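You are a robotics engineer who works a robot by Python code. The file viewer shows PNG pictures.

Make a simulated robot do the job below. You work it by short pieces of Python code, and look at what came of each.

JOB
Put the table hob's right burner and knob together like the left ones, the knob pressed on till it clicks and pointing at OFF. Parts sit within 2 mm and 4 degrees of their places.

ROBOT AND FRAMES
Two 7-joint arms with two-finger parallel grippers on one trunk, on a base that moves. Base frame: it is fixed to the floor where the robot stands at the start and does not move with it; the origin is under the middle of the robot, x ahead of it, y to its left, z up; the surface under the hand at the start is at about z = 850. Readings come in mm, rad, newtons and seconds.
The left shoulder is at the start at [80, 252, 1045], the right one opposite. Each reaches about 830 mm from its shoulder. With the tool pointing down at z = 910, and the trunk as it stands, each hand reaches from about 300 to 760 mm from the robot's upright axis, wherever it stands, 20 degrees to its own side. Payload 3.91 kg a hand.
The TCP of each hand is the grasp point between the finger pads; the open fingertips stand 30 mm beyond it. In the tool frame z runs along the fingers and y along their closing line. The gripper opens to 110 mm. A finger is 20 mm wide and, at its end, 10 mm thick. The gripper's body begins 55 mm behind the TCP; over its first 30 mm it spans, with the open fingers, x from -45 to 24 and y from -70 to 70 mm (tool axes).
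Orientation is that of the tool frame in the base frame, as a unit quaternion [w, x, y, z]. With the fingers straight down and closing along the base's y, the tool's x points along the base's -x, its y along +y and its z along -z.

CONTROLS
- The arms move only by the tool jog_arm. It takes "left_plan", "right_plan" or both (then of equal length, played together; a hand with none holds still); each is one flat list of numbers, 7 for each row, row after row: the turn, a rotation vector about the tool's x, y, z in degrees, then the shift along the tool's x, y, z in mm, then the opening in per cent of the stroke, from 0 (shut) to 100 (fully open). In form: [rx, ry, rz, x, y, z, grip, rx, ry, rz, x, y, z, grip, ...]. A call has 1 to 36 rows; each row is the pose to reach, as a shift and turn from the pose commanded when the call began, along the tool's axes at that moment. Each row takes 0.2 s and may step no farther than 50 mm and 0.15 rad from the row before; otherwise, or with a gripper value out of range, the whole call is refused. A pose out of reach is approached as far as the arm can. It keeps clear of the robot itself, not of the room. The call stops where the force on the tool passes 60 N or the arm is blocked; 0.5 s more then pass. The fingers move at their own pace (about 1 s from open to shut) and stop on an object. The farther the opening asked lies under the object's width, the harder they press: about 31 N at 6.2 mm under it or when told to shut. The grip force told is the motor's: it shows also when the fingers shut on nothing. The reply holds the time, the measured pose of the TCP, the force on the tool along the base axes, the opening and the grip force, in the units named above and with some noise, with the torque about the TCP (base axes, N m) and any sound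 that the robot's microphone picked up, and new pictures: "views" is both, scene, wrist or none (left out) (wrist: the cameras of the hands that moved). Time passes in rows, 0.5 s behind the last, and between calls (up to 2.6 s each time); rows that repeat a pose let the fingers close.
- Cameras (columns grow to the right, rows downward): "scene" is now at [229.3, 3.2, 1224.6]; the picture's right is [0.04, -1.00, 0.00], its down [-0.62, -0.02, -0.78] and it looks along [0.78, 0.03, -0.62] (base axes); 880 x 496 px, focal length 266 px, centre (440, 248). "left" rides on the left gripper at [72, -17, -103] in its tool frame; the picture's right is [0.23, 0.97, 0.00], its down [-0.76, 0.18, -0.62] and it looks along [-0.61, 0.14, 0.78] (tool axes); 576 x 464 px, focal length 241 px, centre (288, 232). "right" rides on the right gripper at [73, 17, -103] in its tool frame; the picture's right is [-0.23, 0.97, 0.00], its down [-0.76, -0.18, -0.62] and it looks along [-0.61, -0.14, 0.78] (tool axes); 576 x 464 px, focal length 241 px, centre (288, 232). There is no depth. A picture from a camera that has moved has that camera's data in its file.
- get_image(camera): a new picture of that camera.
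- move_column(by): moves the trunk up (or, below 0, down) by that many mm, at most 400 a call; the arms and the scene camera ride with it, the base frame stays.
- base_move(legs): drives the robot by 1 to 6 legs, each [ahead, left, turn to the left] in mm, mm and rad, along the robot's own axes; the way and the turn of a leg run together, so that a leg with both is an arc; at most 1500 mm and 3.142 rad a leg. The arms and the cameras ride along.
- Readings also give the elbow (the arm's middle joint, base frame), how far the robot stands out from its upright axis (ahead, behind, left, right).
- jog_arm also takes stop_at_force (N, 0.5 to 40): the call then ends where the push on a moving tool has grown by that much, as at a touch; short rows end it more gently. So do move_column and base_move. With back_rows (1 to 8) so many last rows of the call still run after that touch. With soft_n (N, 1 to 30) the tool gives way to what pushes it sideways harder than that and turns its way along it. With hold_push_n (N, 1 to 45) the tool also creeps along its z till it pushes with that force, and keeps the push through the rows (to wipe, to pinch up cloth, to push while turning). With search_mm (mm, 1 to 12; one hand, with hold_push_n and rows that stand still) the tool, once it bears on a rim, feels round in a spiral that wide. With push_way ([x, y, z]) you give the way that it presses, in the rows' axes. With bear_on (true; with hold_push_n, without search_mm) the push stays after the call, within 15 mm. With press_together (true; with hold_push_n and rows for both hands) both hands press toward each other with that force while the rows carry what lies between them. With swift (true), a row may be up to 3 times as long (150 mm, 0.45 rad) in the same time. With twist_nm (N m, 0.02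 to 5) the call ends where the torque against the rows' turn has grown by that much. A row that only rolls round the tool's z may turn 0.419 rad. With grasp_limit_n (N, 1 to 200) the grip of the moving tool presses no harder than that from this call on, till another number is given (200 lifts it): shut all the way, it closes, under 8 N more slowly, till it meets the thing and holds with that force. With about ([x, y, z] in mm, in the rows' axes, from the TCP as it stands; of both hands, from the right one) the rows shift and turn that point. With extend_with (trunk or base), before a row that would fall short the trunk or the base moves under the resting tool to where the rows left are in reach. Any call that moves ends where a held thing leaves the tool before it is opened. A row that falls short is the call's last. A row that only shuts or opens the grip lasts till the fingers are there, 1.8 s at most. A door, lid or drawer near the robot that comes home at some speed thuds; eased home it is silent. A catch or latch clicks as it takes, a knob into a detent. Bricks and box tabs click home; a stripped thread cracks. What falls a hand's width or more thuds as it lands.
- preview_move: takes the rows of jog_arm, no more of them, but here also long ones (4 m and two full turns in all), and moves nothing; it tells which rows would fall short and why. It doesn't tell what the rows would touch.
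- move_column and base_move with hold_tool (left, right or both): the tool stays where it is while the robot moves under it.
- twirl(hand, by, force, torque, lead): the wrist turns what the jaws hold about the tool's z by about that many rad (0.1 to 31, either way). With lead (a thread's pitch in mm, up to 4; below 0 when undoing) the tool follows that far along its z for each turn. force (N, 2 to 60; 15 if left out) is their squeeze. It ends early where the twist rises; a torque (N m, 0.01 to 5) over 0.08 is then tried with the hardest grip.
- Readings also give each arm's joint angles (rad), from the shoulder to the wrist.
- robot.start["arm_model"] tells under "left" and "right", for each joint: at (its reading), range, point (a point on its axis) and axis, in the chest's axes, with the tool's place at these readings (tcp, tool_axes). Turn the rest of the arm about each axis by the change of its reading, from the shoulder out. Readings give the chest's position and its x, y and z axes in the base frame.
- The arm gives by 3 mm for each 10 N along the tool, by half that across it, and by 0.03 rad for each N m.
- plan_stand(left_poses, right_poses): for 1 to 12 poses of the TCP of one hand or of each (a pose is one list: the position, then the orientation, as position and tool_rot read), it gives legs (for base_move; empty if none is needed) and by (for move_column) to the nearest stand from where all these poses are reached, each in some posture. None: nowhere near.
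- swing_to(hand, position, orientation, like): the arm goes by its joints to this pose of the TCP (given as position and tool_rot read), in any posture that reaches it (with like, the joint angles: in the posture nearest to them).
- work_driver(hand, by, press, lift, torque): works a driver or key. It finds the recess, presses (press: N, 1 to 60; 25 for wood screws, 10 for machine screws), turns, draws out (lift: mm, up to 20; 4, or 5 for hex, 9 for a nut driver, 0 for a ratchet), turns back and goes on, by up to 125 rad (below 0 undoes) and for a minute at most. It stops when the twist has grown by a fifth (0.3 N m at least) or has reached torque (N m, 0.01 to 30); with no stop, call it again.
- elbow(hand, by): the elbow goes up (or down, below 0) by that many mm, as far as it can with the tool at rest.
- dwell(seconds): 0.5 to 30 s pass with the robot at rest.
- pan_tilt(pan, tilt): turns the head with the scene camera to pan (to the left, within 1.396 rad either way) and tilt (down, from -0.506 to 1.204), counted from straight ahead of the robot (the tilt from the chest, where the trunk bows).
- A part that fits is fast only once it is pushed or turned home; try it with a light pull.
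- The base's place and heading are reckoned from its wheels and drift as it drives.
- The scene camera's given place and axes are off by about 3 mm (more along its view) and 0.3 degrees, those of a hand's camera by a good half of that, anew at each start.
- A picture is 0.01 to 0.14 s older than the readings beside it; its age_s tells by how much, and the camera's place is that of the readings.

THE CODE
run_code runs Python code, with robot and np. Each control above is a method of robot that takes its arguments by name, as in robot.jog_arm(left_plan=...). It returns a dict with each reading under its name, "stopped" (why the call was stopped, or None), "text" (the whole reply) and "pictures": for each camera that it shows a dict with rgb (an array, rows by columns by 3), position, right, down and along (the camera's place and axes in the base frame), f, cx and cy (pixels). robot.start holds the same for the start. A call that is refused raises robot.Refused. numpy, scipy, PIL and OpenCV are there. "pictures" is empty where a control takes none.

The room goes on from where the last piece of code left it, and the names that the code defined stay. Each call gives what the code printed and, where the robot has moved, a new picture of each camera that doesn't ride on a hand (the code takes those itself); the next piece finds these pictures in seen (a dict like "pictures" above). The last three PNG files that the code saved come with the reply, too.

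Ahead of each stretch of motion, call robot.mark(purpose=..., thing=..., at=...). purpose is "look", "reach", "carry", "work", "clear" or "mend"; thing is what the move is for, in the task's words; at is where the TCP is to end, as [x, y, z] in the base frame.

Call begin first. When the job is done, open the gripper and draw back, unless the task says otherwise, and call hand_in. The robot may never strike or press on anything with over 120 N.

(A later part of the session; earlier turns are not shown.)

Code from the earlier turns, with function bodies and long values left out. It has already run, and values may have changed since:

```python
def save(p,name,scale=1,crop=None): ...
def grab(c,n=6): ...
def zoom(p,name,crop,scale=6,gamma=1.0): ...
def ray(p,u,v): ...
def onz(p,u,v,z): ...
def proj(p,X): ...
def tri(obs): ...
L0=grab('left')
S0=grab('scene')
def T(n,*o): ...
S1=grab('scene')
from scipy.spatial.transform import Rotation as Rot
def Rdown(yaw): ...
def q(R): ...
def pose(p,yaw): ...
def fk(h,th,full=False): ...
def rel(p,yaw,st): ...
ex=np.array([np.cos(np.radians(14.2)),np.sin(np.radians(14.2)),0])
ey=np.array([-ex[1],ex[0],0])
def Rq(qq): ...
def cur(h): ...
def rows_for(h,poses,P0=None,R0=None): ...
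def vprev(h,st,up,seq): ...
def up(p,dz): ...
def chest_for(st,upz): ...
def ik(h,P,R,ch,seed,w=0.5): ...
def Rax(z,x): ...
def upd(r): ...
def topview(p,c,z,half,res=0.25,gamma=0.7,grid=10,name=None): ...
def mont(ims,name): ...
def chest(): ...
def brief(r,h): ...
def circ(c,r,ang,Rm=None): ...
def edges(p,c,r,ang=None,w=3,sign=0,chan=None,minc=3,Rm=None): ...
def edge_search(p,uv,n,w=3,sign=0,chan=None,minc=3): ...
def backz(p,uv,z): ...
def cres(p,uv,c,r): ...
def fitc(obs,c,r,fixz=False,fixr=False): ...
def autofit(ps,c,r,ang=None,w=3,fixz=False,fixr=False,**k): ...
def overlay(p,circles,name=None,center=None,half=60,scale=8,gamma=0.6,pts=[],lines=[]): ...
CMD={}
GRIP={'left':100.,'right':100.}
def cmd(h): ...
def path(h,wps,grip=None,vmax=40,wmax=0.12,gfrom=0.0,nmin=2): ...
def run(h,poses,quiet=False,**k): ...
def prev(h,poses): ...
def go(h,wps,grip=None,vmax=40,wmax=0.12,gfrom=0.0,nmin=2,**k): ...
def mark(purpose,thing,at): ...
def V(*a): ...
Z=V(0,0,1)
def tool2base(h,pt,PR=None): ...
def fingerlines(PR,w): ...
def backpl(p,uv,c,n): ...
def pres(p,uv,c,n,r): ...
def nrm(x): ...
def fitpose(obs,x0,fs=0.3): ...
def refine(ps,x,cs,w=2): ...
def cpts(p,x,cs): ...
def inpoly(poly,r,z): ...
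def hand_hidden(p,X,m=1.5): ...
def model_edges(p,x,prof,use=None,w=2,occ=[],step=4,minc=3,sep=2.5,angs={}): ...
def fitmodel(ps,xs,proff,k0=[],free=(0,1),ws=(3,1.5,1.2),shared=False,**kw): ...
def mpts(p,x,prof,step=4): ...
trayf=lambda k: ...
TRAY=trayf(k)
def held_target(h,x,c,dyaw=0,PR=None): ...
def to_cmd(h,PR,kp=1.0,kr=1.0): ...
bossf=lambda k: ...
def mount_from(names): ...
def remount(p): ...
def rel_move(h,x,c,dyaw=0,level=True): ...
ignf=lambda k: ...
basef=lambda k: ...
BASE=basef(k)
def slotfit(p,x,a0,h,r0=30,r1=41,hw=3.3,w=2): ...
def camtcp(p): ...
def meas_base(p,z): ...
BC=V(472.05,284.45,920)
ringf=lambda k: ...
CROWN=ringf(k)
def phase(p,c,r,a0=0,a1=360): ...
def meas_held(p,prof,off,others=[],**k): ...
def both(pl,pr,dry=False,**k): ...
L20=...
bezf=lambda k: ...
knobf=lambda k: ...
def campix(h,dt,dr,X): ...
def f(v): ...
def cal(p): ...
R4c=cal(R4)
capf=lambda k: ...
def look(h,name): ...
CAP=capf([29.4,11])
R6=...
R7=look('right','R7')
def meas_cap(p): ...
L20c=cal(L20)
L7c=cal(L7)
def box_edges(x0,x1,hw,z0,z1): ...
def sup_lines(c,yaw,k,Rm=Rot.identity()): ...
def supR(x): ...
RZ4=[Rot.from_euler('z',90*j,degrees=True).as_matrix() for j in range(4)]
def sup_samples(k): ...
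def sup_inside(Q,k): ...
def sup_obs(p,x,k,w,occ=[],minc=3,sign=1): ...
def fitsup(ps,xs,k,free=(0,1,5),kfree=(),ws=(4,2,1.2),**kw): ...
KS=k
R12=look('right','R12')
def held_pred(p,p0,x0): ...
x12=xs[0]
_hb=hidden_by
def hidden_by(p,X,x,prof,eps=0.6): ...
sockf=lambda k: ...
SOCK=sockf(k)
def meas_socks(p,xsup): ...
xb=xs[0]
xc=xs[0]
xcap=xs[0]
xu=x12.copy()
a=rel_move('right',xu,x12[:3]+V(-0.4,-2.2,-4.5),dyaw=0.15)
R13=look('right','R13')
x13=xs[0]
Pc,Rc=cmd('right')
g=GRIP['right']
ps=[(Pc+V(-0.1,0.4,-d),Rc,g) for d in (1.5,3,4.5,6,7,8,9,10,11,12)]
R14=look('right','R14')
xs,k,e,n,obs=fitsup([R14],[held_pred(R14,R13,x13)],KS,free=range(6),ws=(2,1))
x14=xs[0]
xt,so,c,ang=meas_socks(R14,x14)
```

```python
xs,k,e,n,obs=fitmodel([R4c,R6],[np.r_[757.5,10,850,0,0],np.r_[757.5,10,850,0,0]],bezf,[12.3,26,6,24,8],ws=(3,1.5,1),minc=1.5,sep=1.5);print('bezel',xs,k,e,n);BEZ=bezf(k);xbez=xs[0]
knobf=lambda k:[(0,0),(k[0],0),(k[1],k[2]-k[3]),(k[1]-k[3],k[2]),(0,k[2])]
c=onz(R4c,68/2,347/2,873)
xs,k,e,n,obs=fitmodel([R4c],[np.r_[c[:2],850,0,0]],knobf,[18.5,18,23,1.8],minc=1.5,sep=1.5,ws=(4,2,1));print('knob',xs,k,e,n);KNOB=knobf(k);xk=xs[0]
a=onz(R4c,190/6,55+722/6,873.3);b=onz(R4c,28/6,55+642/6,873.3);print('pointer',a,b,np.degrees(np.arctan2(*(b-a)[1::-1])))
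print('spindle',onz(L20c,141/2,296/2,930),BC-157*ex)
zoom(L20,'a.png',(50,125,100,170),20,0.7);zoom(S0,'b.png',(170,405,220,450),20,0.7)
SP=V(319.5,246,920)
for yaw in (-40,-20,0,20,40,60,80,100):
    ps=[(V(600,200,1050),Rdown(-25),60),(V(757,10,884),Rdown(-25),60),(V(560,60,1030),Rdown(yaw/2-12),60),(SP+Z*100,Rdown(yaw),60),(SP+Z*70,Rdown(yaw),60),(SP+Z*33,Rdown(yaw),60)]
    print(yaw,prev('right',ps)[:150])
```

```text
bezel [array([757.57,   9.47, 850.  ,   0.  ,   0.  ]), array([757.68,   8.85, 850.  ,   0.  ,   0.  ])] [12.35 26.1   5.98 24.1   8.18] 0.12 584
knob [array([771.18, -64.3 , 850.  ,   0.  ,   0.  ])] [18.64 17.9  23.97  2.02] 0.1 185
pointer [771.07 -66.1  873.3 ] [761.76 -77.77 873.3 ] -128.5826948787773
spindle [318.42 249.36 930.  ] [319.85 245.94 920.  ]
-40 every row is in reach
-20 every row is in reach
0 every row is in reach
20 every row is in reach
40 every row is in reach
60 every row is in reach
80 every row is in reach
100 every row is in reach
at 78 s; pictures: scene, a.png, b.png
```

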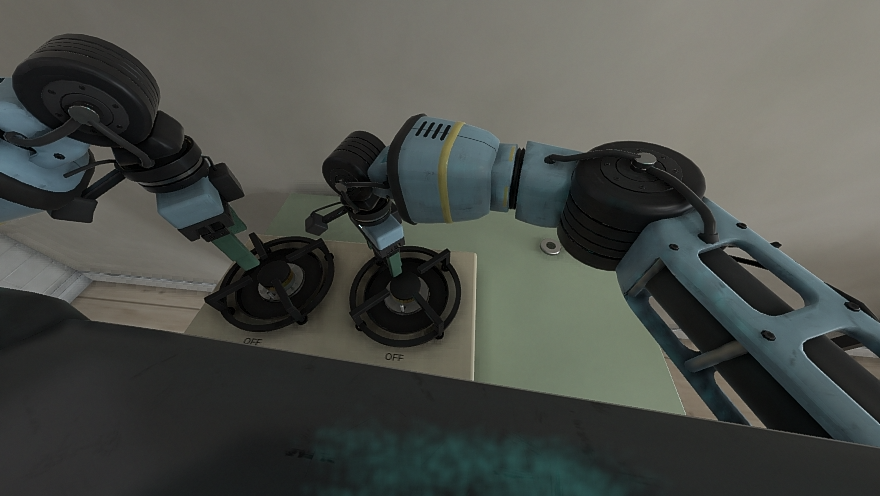

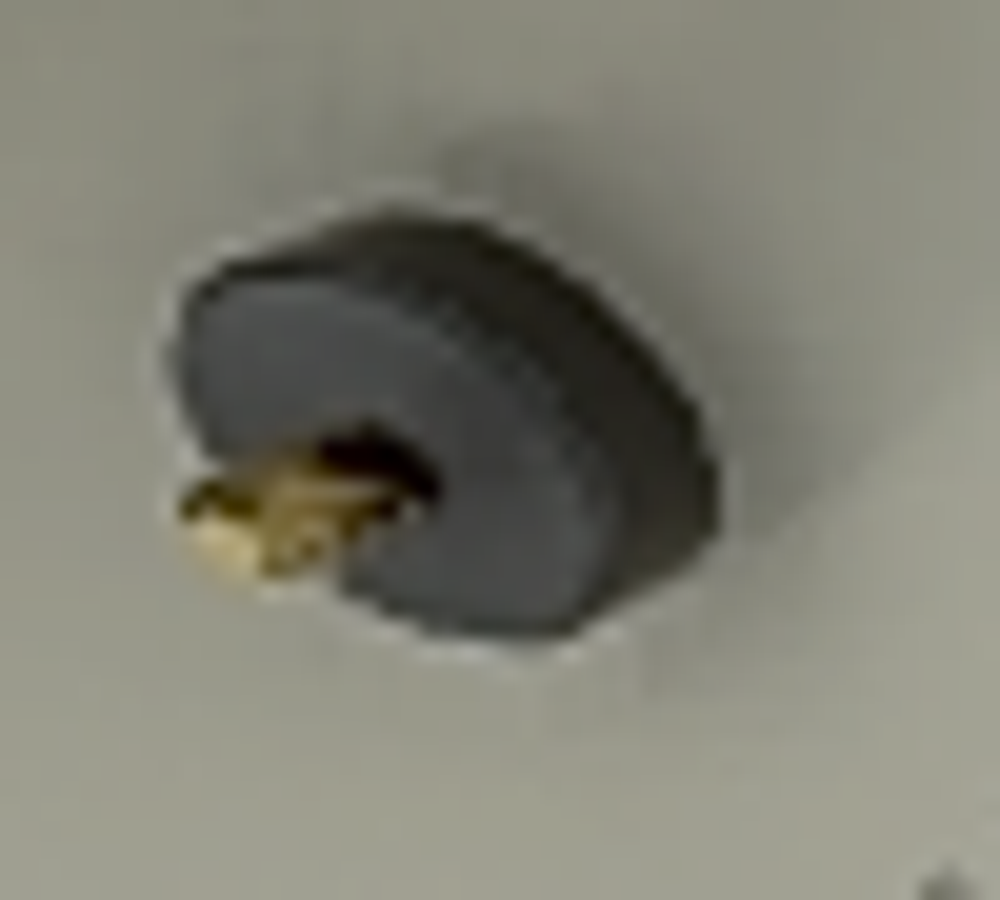

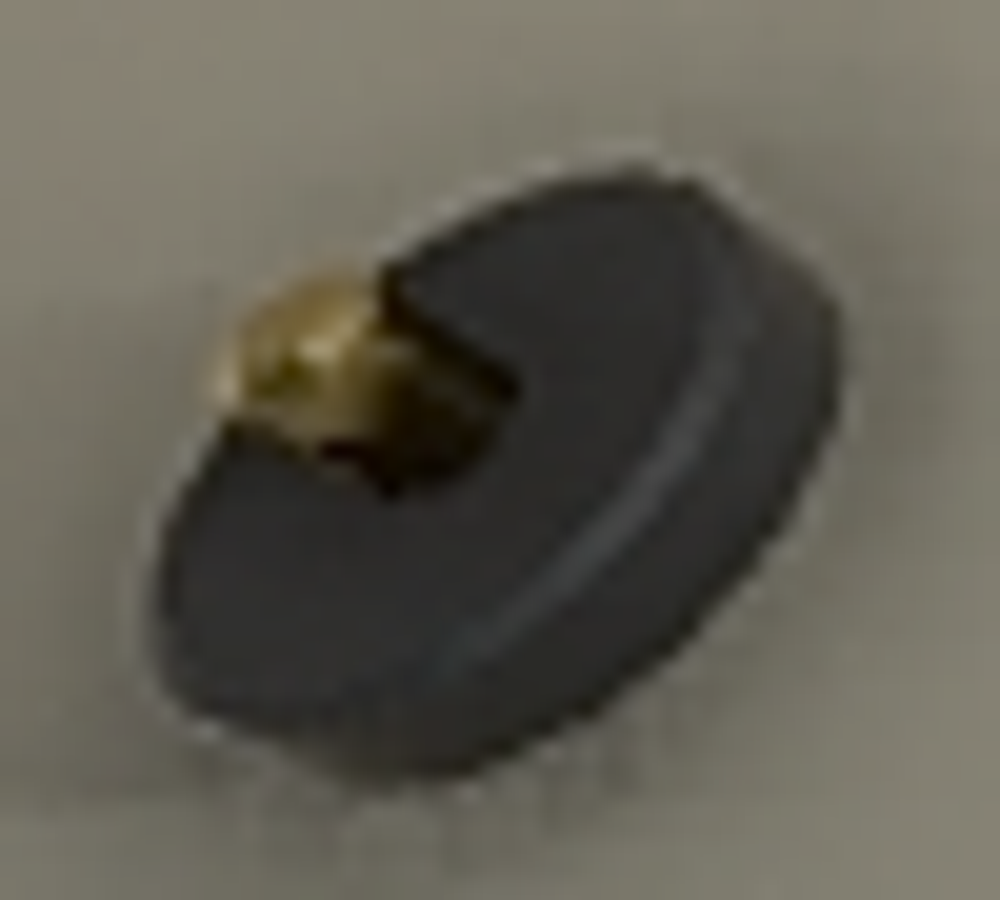

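```python
Pc,Rc=cmd('right');P=Pc+Z*2.5
mark('clear','pan support',P+Z*35)
r=run('right',[(P,Rc,80),(P,Rc,80),(P,Rc,80)])
R15=look('right','R15')
xs,k,e,n,obs=fitsup([R15],[x14],KS,free=range(6),ws=(4,2,1));print(xs,e,n);x15s=xs[0]
xt,so,c,ang=meas_socks(R15,x15s)
GZ=V(757.6,9.2,881.7)
mark('reach','knob bezel ring',GZ)
r=go('right',[(P+Z*32,Rc),(V(620,200,1045),Rdown(-15)),(GZ+V(-12,16,100),Rdown(3)),(GZ+Z*38,Rdown(5))],grip=60,gfrom=0.3,vmax=38)
R16=look('right','R16');zoom(R16,'a.png',(0,40,460,320),3,0.8);print(R16['tcp'][0])
xs,k,e,n,obs=fitmodel([R16],[xbez],BEZ,free=range(3),ws=(4,2,1),minc=1.5,sep=1.5);print('bezel',xs,e,n);xz=xs[0]
xs,k,e,n,obs=fitmodel([R16],[xk],KNOB,free=range(3),ws=(4,2,1),minc=1.5,sep=1.5);print('knob',xs,e,n)
```

```text
clock: 79.1
right_position: [508.9, 344.3, 995.2]
right_tool_rot: [0.0, 0.265, 0.964, 0.001]
right_wrist_force: [0.7, -0.3, 0.1]
right_mean force: [-0.02, 0.06, 0.18]
right_moment: [0.0, 0.01, -0.02]
right_grip_width: 87.7
right_grasp_force: 0.1
right_joint angles: [1.794, -0.284, -1.709, 1.14, -1.529, 1.44, -0.979]
right joints allow a turn about the tool's z of: [3.84, -1.92]
chest position: [145.1, 99.3, 1239.1]
stopped: None
err [-0.26 -1.4   1.18] [-0.17 -0.28 -0.07] rows 3
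[array([472.46, 283.17, 922.1 ,  -0.36,  -0.1 , -30.9 ])] 0.2 218
tray [472.86 283.43 920.66  -0.08   0.06] 0.13 132
 sock 0 [560.96 231.09 920.64] nan 0 foot-sock [-0.2  -0.76  1.96]
 sock 1 [525.14 372.33 920.48] 0.1 23 foot-sock [ 0.17 -0.87  1.15]
 sock 2 [384.17 336.77 920.68] 0.09 26 foot-sock [ 0.   -0.76  0.93]
 sock 3 [419.66 195.54 920.83] 0.16 33 foot-sock [-0.05 -0.66  1.74]
centre [472.48 283.93 920.66] -30.845096324128406
clock: 82.9
right_position: [758.4, 7.7, 918.1]
right_tool_rot: [-0.002, -0.043, 0.999, 0.001]
right_wrist_force: [-0.1, -0.3, 0.7]
right_moment: [0.02, -0.04, 0.0]
right_grip_width: 66.0
right_grasp_force: 0.0
right_joint angles: [1.669, 0.452, -1.719, 1.096, -1.587, 1.326, -2.368]
right joints allow a turn about the tool's z of: [5.236, -0.524]
chest position: [145.0, 99.2, 1239.1]
stopped: None
err [ 0.8 -1.5 -1.6] [ 0.1   0.23 -0.07] rows 17
[758.83   9.02 920.02]
bezel [array([758.93,  10.08, 849.66,   0.  ,   0.  ])] 0.12 263
knob [array([772.48, -64.38, 849.77,   0.  ,   0.  ])] 0.11 107
at 83 s; pictures: scene, a.png
```

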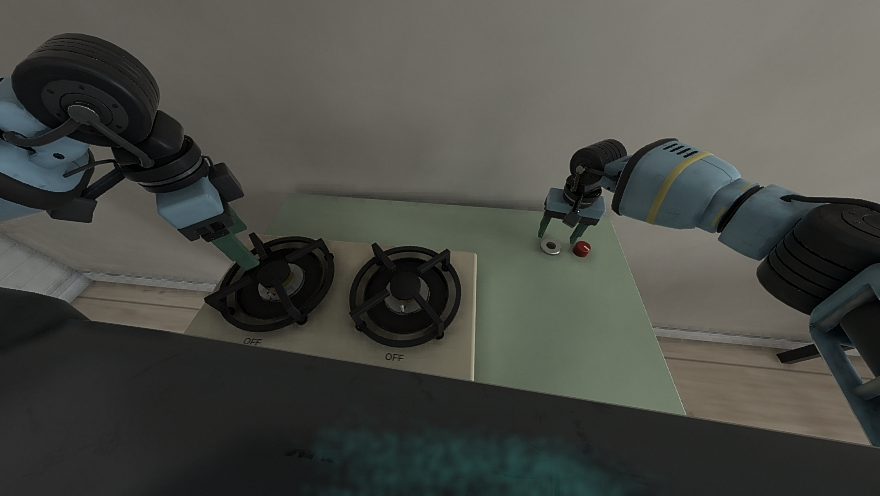

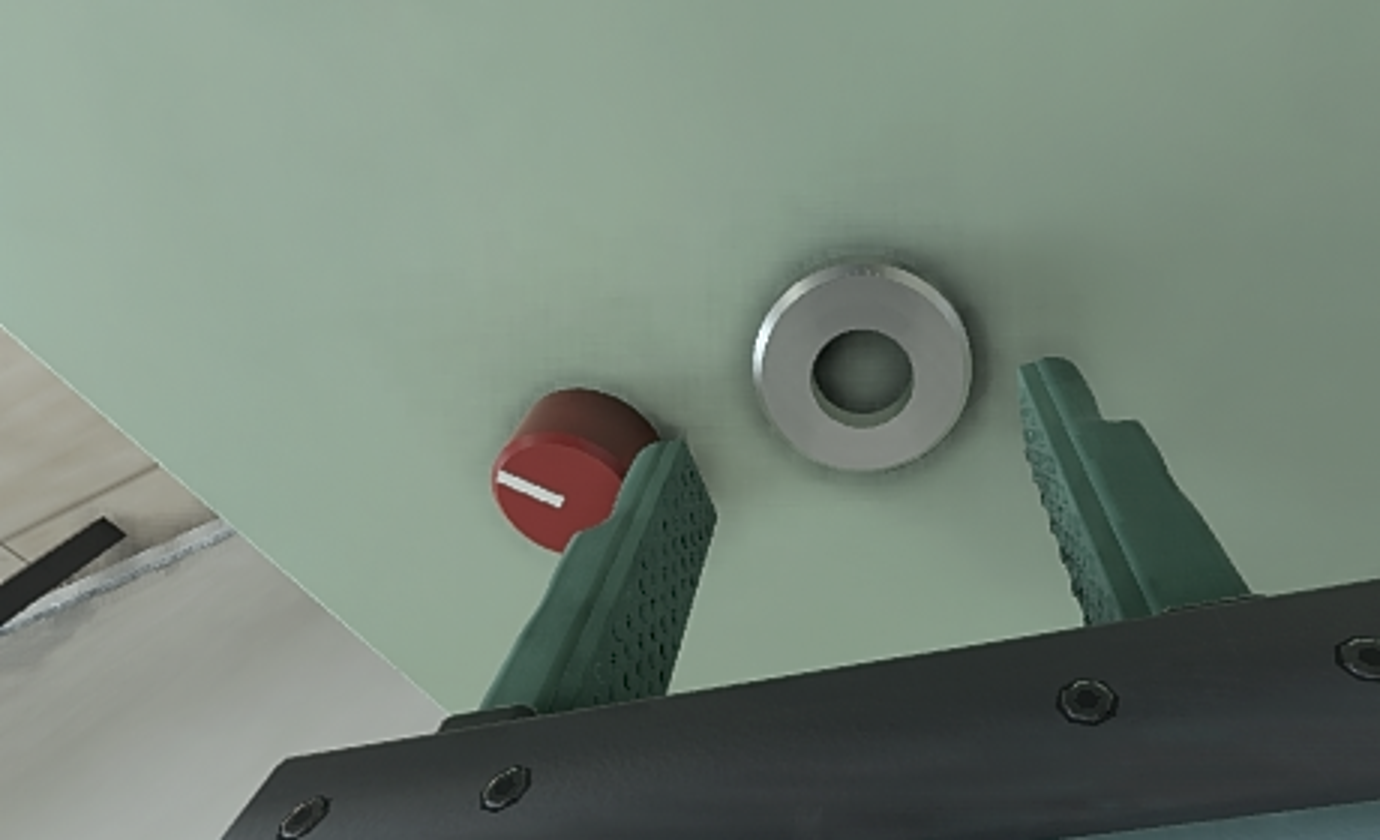

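```python
Pc,Rc=cmd('right');tg=V(Pc[0],Pc[1]+0.4,881.5)
r=go('right',[(tg,Rc)],vmax=14,stop_at_force=3)
R17=look('right','R17')
xs,k,e,n,obs=fitmodel([R17],[xz],BEZ,free=range(3),ws=(4,2,1),minc=1.5,sep=1.5);d=R17['tcp'][0]-xs[0][:3];print('tcp-bezel',d,e,n)
if not r['stopped'] and d[2]<32.6:
    r=run('right',[(tg,Rc,38)]*2)
    R18=look('right','R18');zoom(R18,'a.png',(60,60,440,300),4,0.8)
    xs,k,e,n,obs=fitmodel([R18],[np.r_[R18['tcp'][0]-Z*d[2],0,0]],BEZ,free=range(5),ws=(4,2,1),minc=1.5,sep=1.5);print(xs,e,n,R18['tcp'][0]);x18=xs[0]
```

```text
clock: 85.0
right_position: [757.7, 9.0, 881.7]
right_tool_rot: [-0.001, -0.042, 0.999, 0.0]
right_wrist_force: [-0.4, 0.2, -0.3]
right_moment: [0.01, 0.0, 0.03]
right_grip_width: 66.0
right_grasp_force: 0.0
right_joint angles: [1.607, 0.417, -1.728, 1.026, -1.607, 1.269, -2.395]
right joints allow a turn about the tool's z of: [5.411, -0.524]
chest position: [145.1, 99.4, 1239.1]
stopped: None
err [ 0.1 -0.6  0.2] [-0.    0.11 -0.19] rows 5
tcp-bezel [ 0.05  0.2  32.46] 0.12 282
clock: 85.7
right_position: [757.7, 8.9, 881.6]
right_tool_rot: [-0.001, -0.042, 0.999, 0.0]
right_wrist_force: [0.1, 0.3, 0.4]
right_mean force: [-0.28, -0.22, 0.18]
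right_moment: [0.02, 0.0, 0.01]
right_grip_width: 50.7
right_grasp_force: 27.5
right_joint angles: [1.607, 0.417, -1.73, 1.026, -1.607, 1.269, -2.395]
right joints allow a turn about the tool's z of: [5.411, -0.524]
chest position: [145.1, 99.3, 1239.1]
stopped: None
err [ 0.1 -0.7  0.1] [-0.    0.11 -0.19] rows 2
[array([758.99,   9.07, 849.59,  -0.02,   0.09])] 0.12 264 [758.95   9.21 881.93]
at 86 s; pictures: scene, a.png
```

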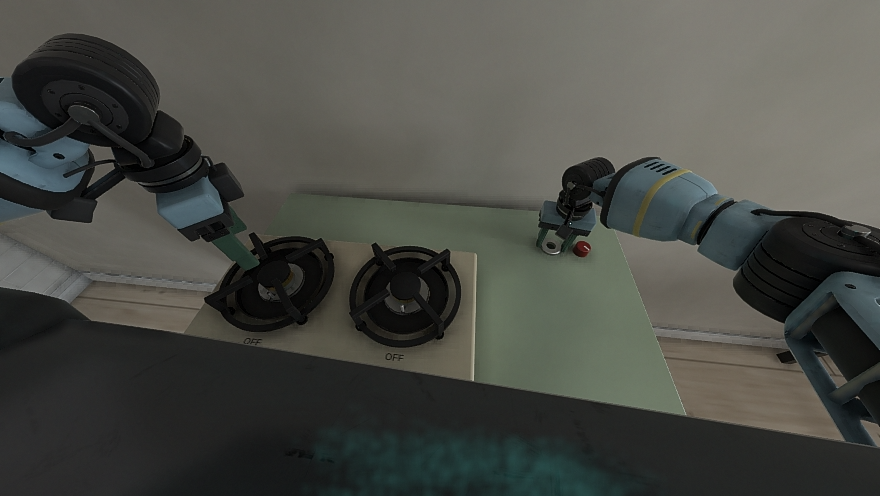

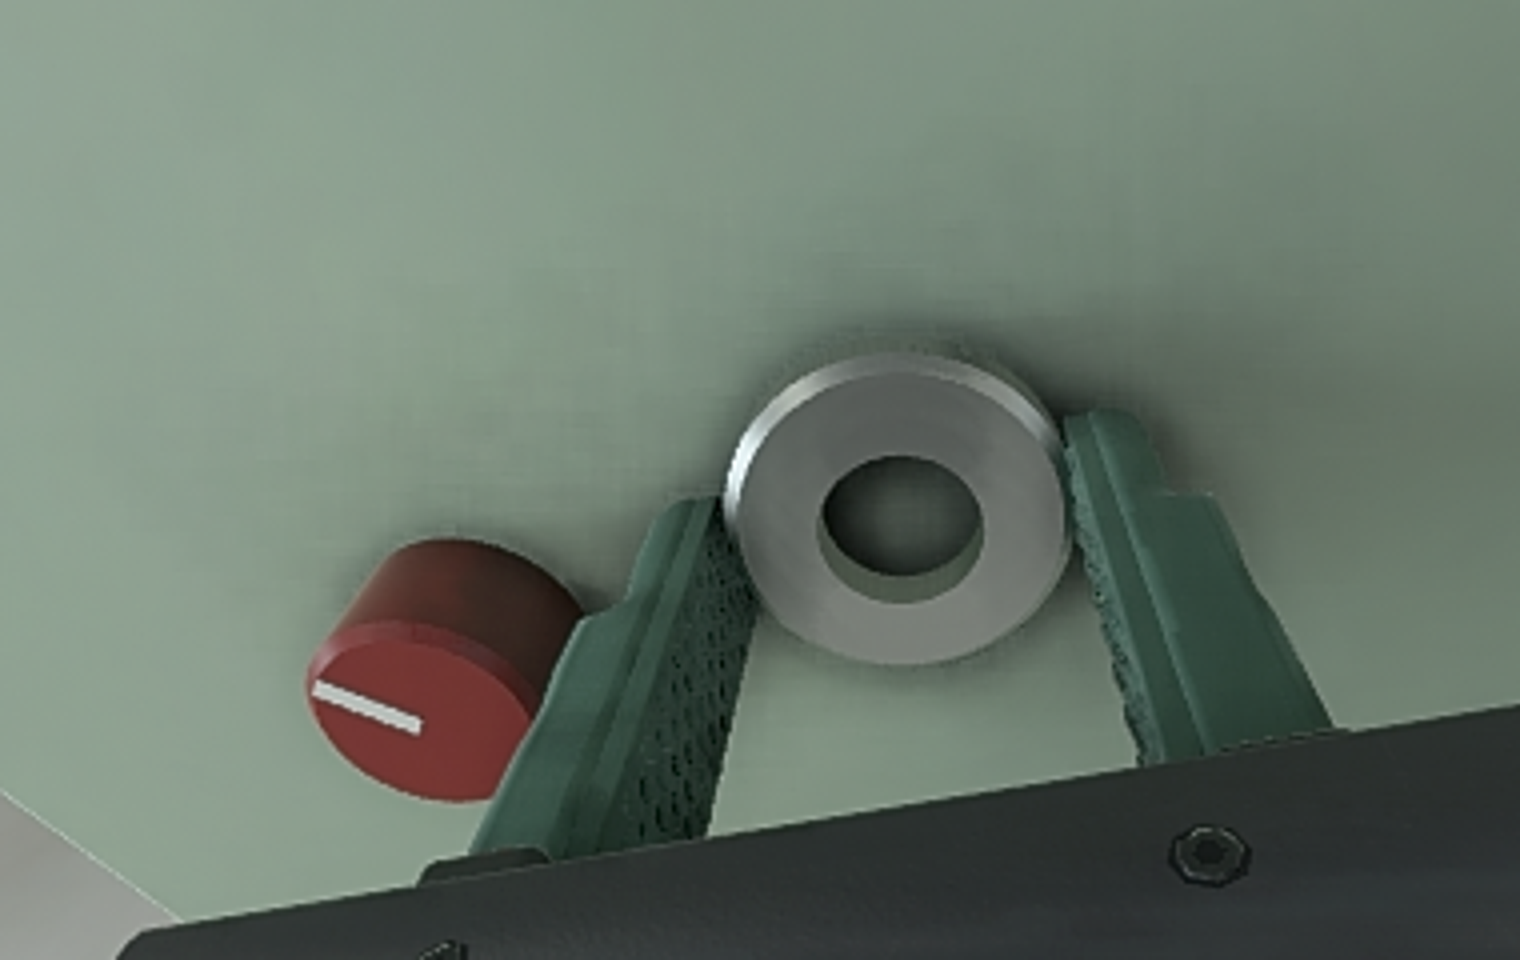

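```python
collarf=lambda k:[(0,0),(k[0],0),(k[0],k[1]-1.5),(k[0]-1.5,k[1]),(0,k[1])]
SK=[BC+Rot.from_euler('z',-30.87+90*j,degrees=True).apply([102.9,0,0]) for j in range(4)]
for nm,p,uv in [('L20',L20c,(141/2,296/2)),('L0',L0,(262.7,92.5)),('S0',S0,(194,428)),('S1',S1,(350,333))]:
    p=dict(p);p['tcp']=None
    c=onz(p,*uv,928);xs,k,e,n,obs=fitmodel([p],[np.r_[c[:2],920,0,0]],collarf,[12,8],ws=(3,1.5,1),step=6,minc=6,use=[1,2,3])
    off=np.mean([fitmodel([p],[np.r_[SK[j],0,0]],SOCK,use=[1,2],ws=(4,2,1),step=8,minc=6)[0][0][:3]-SK[j] for j in (2,3)],0)
    s_=xs[0][:3]-off;print(nm,xs[0][:3],k,e,n,'off',off,'->',s_,(s_-BC)@ex,(s_-BC)@ey)
```

```text
L20 [318.08 247.66 920.  ] [11.65 10.12] 0.11 59 off [-1.39  1.08  0.  ] -> [319.46 246.58 920.  ] -157.21233701468654 0.7201415301563256
L0 [322.03 247.24 920.  ] [11.67  8.35] 0.07 62 off [2.85 1.69 0.  ] -> [319.17 245.55 920.  ] -157.74938730977394 -0.2130840778062362
S0 [314.17 245.96 920.  ] [11.86 10.01] 0.08 64 off [-4.38  0.93  0.  ] -> [318.54 245.02 920.  ] -158.4891522675893 -0.5645387351954139
S1 [314.95 243.22 920.  ] [11.7 10.2] 0.07 61 off [-3.56 -1.85  0.  ] -> [318.52 245.07 920.  ] -158.50352780637678 -0.516874525212384
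at 86 s; pictures: none, as the robot has not moved
```

```python
SP=V(319,245.6,920)
Pc,Rc=cmd('right');tg=SP+Z*49
mark('carry','knob bezel ring',SP+Z*31.7)
r=go('right',[(Pc+Z*35,Rc),(Pc+V(-60,8,115),Rdown(12)),(V(450,95,1022),Rdown(48)),(V(335,195,1015),Rdown(66)),(SP+Z*72,Rdown(70)),(tg,Rdown(70))],vmax=34)
R19=look('right','R19');zoom(R19,'a.png',(0,0,576,464),2,0.7);zoom(R19,'b.png',(225,115,345,235),9,0.7);print(R19['tcp'][0])
L21=look('left','L21');zoom(L21,'c.png',(0,90,150,220),8,0.7)
```

```text
clock: 90.4
right_position: [319.4, 245.2, 972.2]
right_tool_rot: [0.002, -0.571, 0.821, 0.0]
right_wrist_force: [-0.2, -0.1, -0.4]
right_moment: [-0.02, -0.02, 0.01]
right_grip_width: 50.7
right_grasp_force: 28.0
right_joint angles: [1.756, -0.183, -1.761, 1.955, -1.696, 1.426, -2.004]
right joints allow a turn about the tool's z of: [5.236, -0.873]
chest position: [145.1, 99.5, 1238.9]
stopped: None
err [ 0.4 -0.4  3.2] [ 0.13 -0.19 -0.36] rows 21
[319.92 245.91 971.17]
at 90 s; pictures: scene, a.png, b.png, c.png
```

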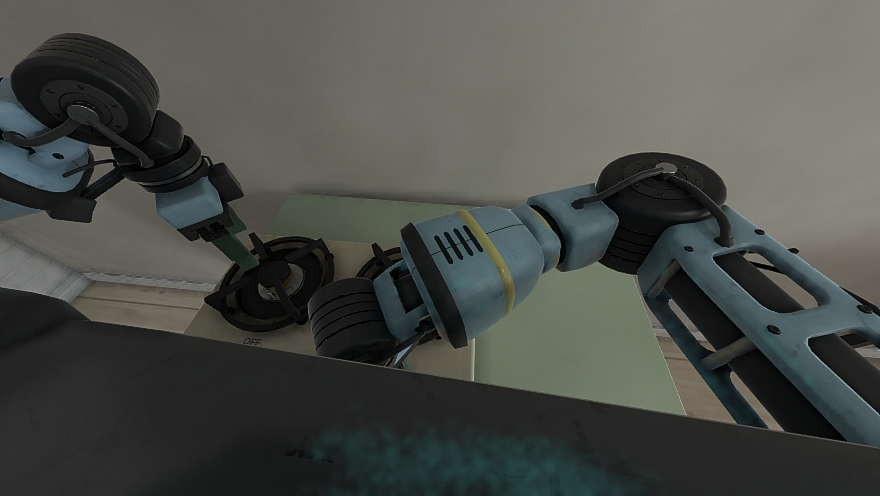

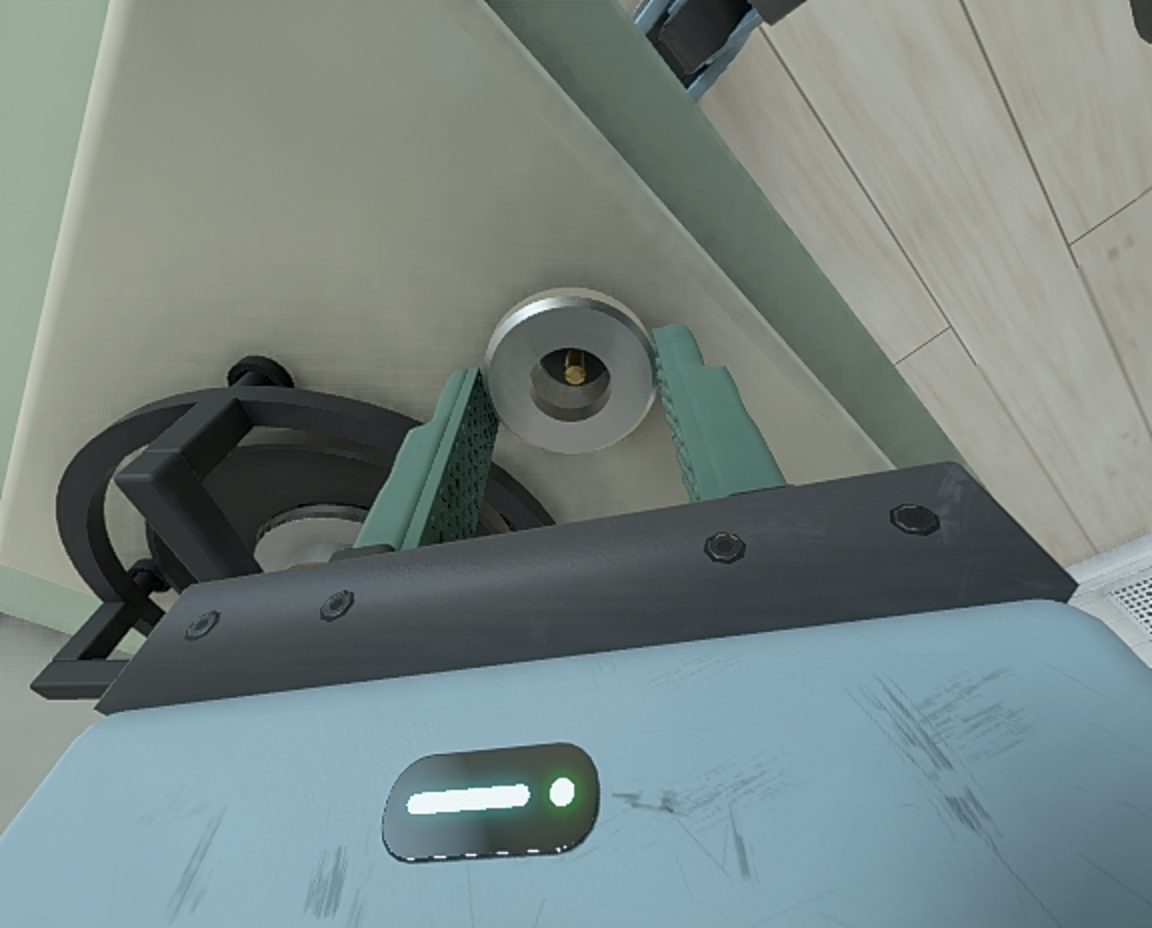

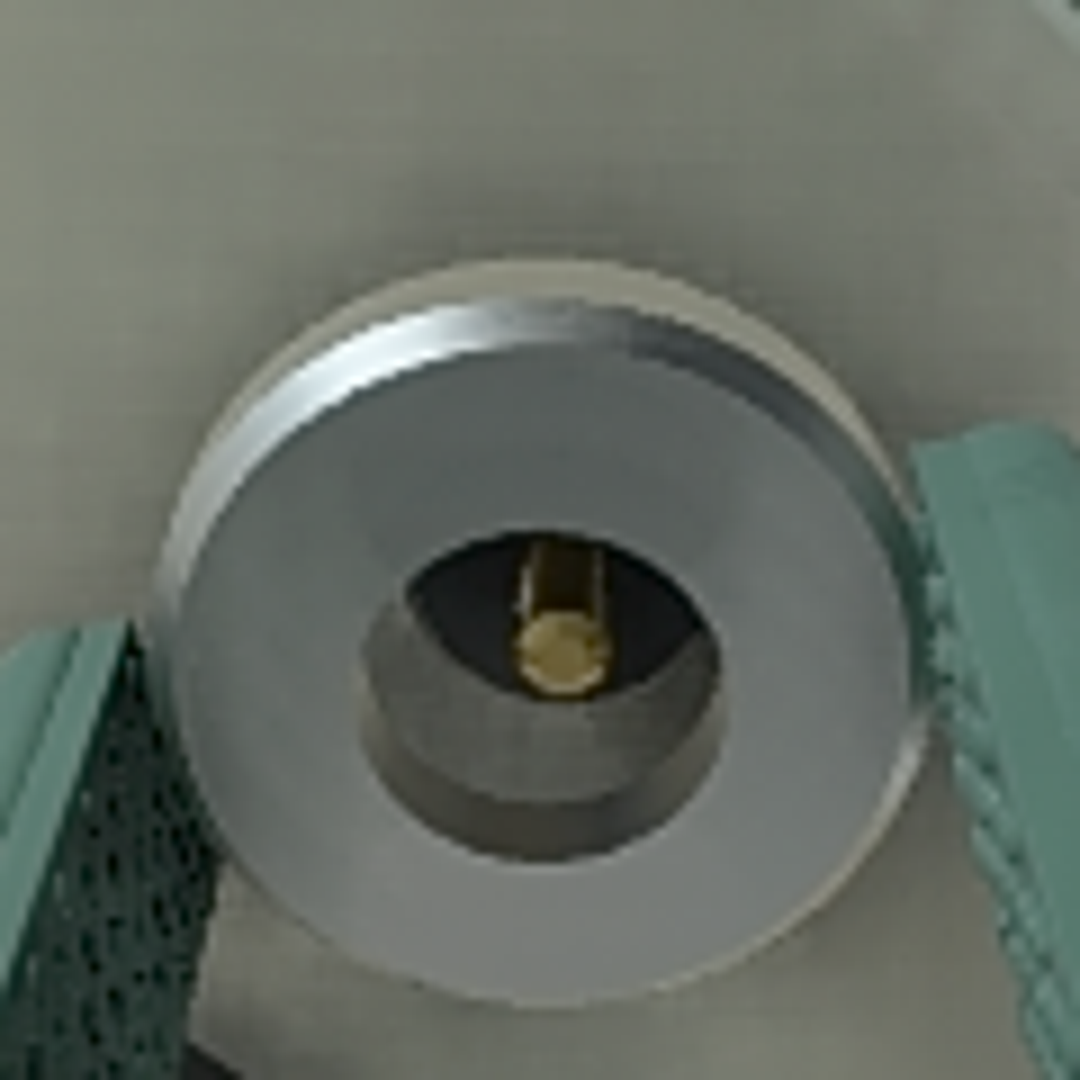

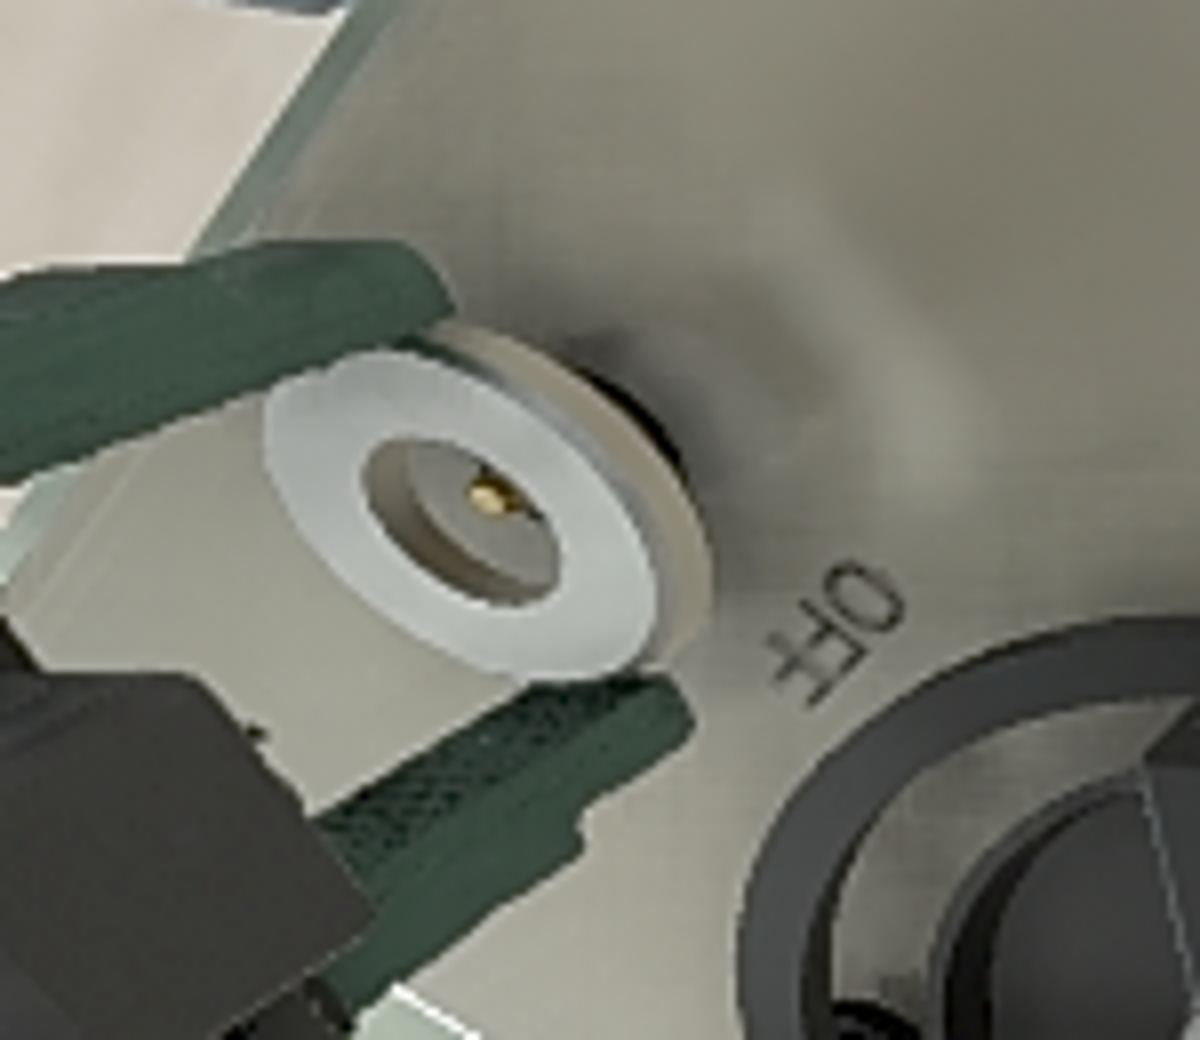

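```python
COLLAR=collarf([11.85,10])
spinf=lambda k:[(0,10),(k[0],10),(k[0],k[1]-1),(k[0]-1,k[1]),(0,k[1])]
def meas_bez(p,pl,p0,x0):
    xs,k,e,n,obs=fitmodel([p],[held_pred(p,p0,x0)],BEZ,free=range(5),ws=(2,1),minc=1.5,sep=1.5);xh=xs[0];print('bezel',xh,e,n)
    xs,k,e,n,obs=fitmodel([pl],[xh+[-1,1.5,0,0,0]],BEZ,free=range(3),ws=(4,2,1),minc=2,sep=1.5);xhl=xs[0];print('bezel L',xhl,e,n,'rel collar',xhl[:3]-[318.08,247.66,920])
    z0=920+(p['tcp'][0][2]-p['read'][0][2])-0.7
    xs,k,e,n,obs=fitmodel([p],[np.r_[SP[:2],z0,0,0]],COLLAR,use=[2,3],ws=(4,2,1),minc=3,sep=1.0,occ=[(xh,BEZ)]);xc=xs[0];print('collar',xc,e,n,'bezel-collar',xh[:3]-xc[:3])
    return xh,xc
xh,xc=meas_bez(R19,L21,R18,x18)
for z in (938,940,942): print(z,onz(R19,225+563/9,115+655/9,z),onz(L21,487/8,90+497/8,z))
overlay(R19,[],'a.png',center=(286,183),half=25,scale=20,gamma=.7,pts=mpts(R19,xc,COLLAR));
```

```text
bezel [320.31 246.09 938.85   0.62  -0.43] 0.11 264
bezel L [319.55 245.11 938.12   0.62  -0.43] 0.18 257 rel collar [ 1.47 -2.55 18.12]
collar [318.83 245.96 918.27   0.     0.  ] 0.19 34 bezel-collar [ 1.49  0.13 20.58]
938 [319.74 247.67 938.  ] [317.81 243.09 938.  ]
940 [319.13 246.77 940.  ] [317.83 245.13 940.  ]
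942 [318.52 245.87 942.  ] [317.85 247.18 942.  ]
at 90 s; pictures: a.png
```

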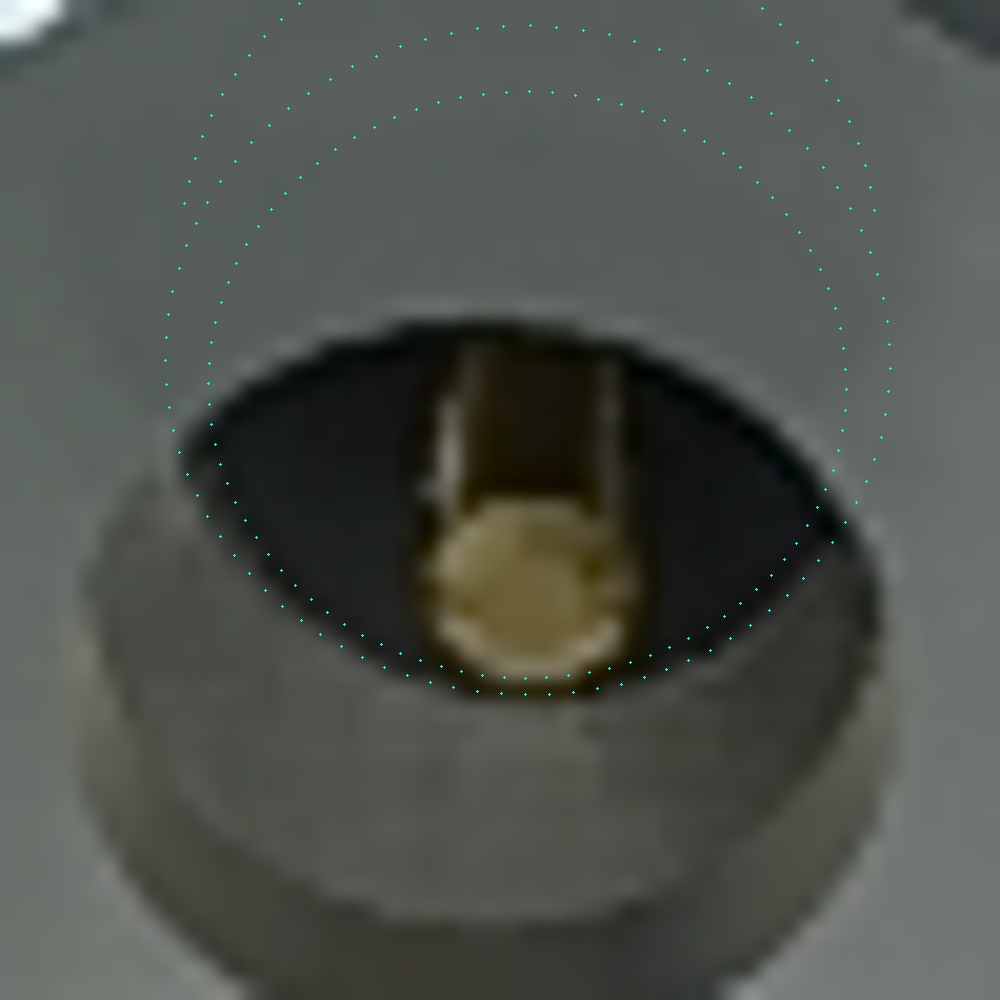

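```python
Pc,Rc=cmd('right');g=GRIP['right'];Rn=Rot.from_rotvec([-0.3,0.25,0],degrees=True)*Rc
ps=[(Pc+V(-0.8,0.1,-d),Rn,g) for d in (3,6.5,9,10.5,12,14,16,18,19,20,21,22,23)]
r=run('right',ps,stop_at_force=5)
R20=look('right','R20');L22=look('left','L22');xh,xc=meas_bez(R20,L22,R19,xh)
zoom(R20,'b.png',(225,115,345,235),9,0.7);zoom(L22,'c.png',(20,105,125,195),10,0.7)
```

```text
clock: 92.8
right_position: [318.9, 245.7, 952.3]
right_tool_rot: [-0.001, -0.576, 0.818, 0.001]
right_wrist_force: [0.3, 1.1, 0.3]
right_moment: [0.01, -0.01, -0.01]
right_grip_width: 50.7
right_grasp_force: 28.1
right_joint angles: [1.724, -0.188, -1.803, 1.936, -1.728, 1.4, -2.019]
right joints allow a turn about the tool's z of: [5.236, -0.873]
chest position: [145.2, 99.3, 1238.9]
stopped in row 10 (right hand): the force on the tool changed by as much as was asked; the commanded pose now lies on the row's line, as far along as the tool got
stopped: stopped in row 10 (right hand): the force on the tool changed by as much as was asked; the commanded pose now lies on the row's line, as far along as the tool got
err [0.7 0.  6.3] [ 0.33 -0.09  0.3 ] rows 13
bezel [318.59 245.49 919.92   0.4    0.17] 0.14 243
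bezel L [318.29 245.28 918.84   0.4    0.17] 0.15 230 rel collar [ 0.21 -2.38 -1.16]
collar [318.16 245.33 919.27   0.     0.  ] 0.3 98 bezel-collar [0.43 0.16 0.65]
at 93 s; pictures: scene, b.png, c.png
```

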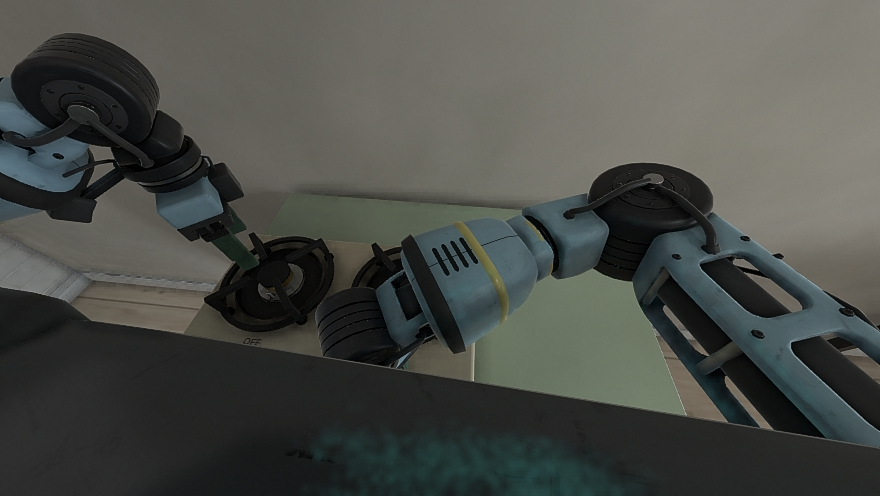

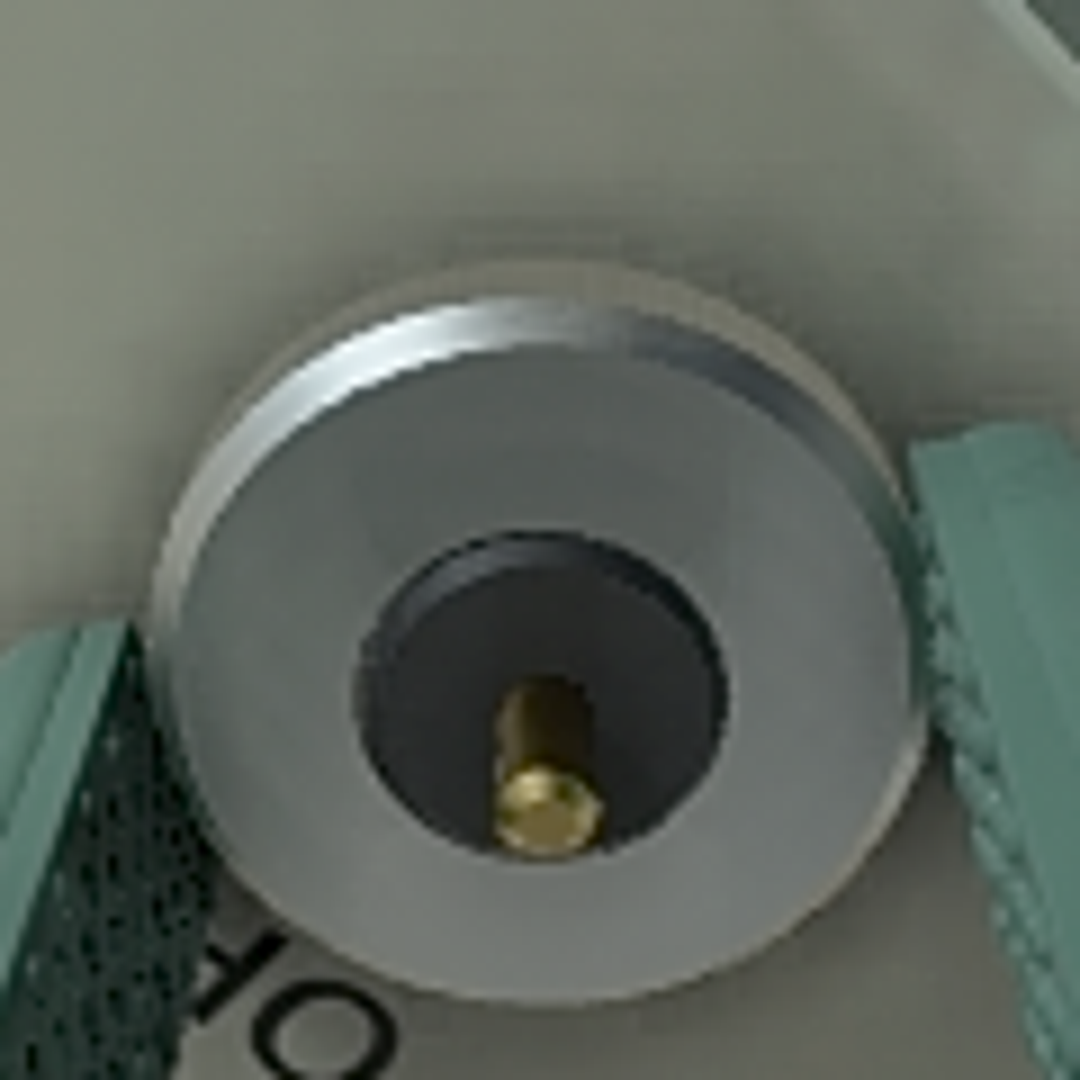

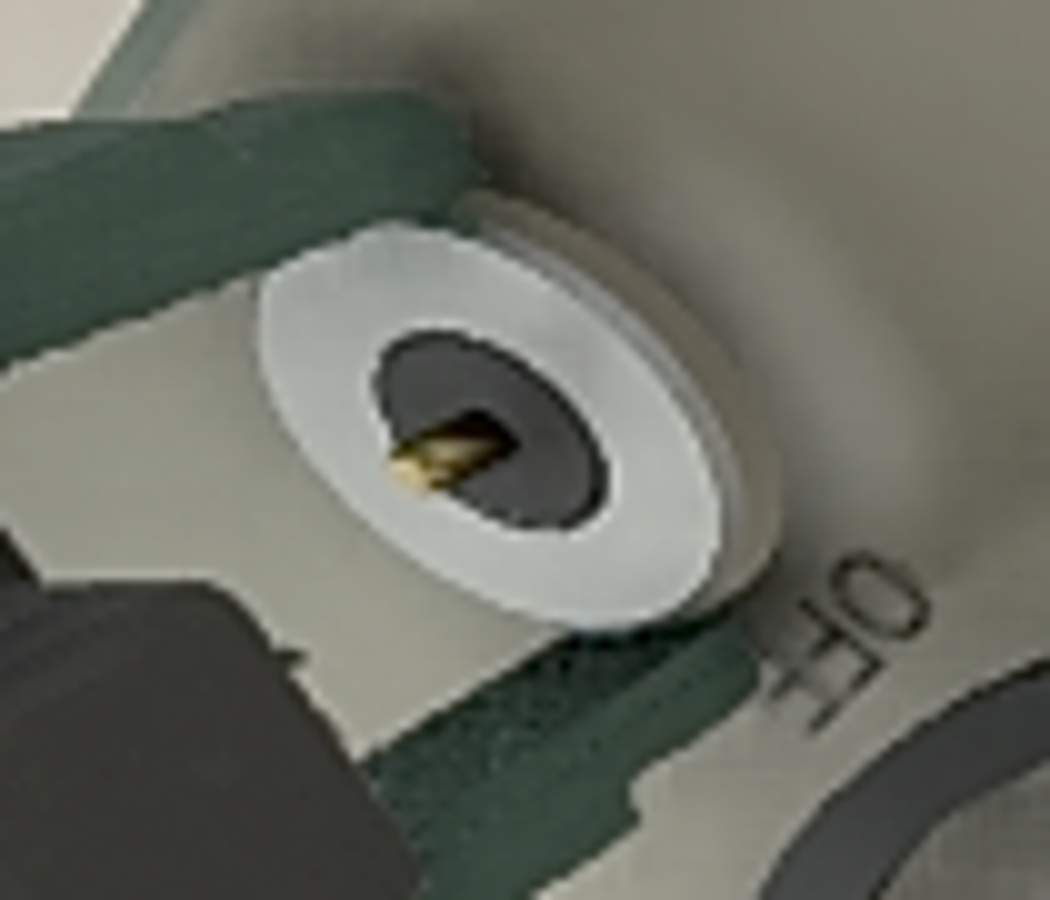

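```python
P,R=cur('right');CMD['right']=(V(ps[0][0][0],ps[0][0][1],P[2]-0.5),Rn);P,R=cmd('right')
mark('clear','knob bezel ring',P+Z*45)
run('right',[(P,R,56)],quiet=True)
R21=look('right','R21');L23=look('left','L23')
GK=V(771.5,-64.6,884)
mark('reach','knob',GK)
r=go('right',[(P+Z*35,R),(V(345,185,1020),Rdown(60)),(V(470,70,1025),Rdown(15)),(GK+V(-30,10,105),Rdown(-62)),(GK+Z*45,Rdown(-72.7))],grip=54,vmax=38,wmax=0.135)
R22=look('right','R22');zoom(R22,'a.png',(0,0,576,464),2,0.8);print(R22['tcp'][0])
xs,k,e,n,obs=fitmodel([R22],[np.r_[GK[:2],850,0,0]],KNOB,free=range(3),ws=(5,2,1),minc=1.5,sep=1.5);print('knob',xs,e,n);xk=xs[0]
```

```text
clock: 98.3
right_position: [771.7, -65.8, 926.1]
right_tool_rot: [-0.001, 0.594, 0.804, 0.001]
right_wrist_force: [-0.1, 0.3, -0.7]
right_moment: [-0.01, -0.04, -0.01]
right_grip_width: 58.6
right_grasp_force: 0.2
right_joint angles: [1.67, 0.602, -1.689, 1.129, -1.59, 1.337, -1.131]
right joints allow a turn about the tool's z of: [4.014, -1.745]
chest position: [145.5, 99.5, 1237.1]
stopped: None
err [ 0.2 -1.2 -2.9] [ 0.16  0.02 -0.21] rows 22
[771.25 -66.4  927.2 ]
knob [array([771.45, -65.42, 850.16,   0.  ,   0.  ])] 0.11 173
at 98 s; pictures: scene, a.png
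```

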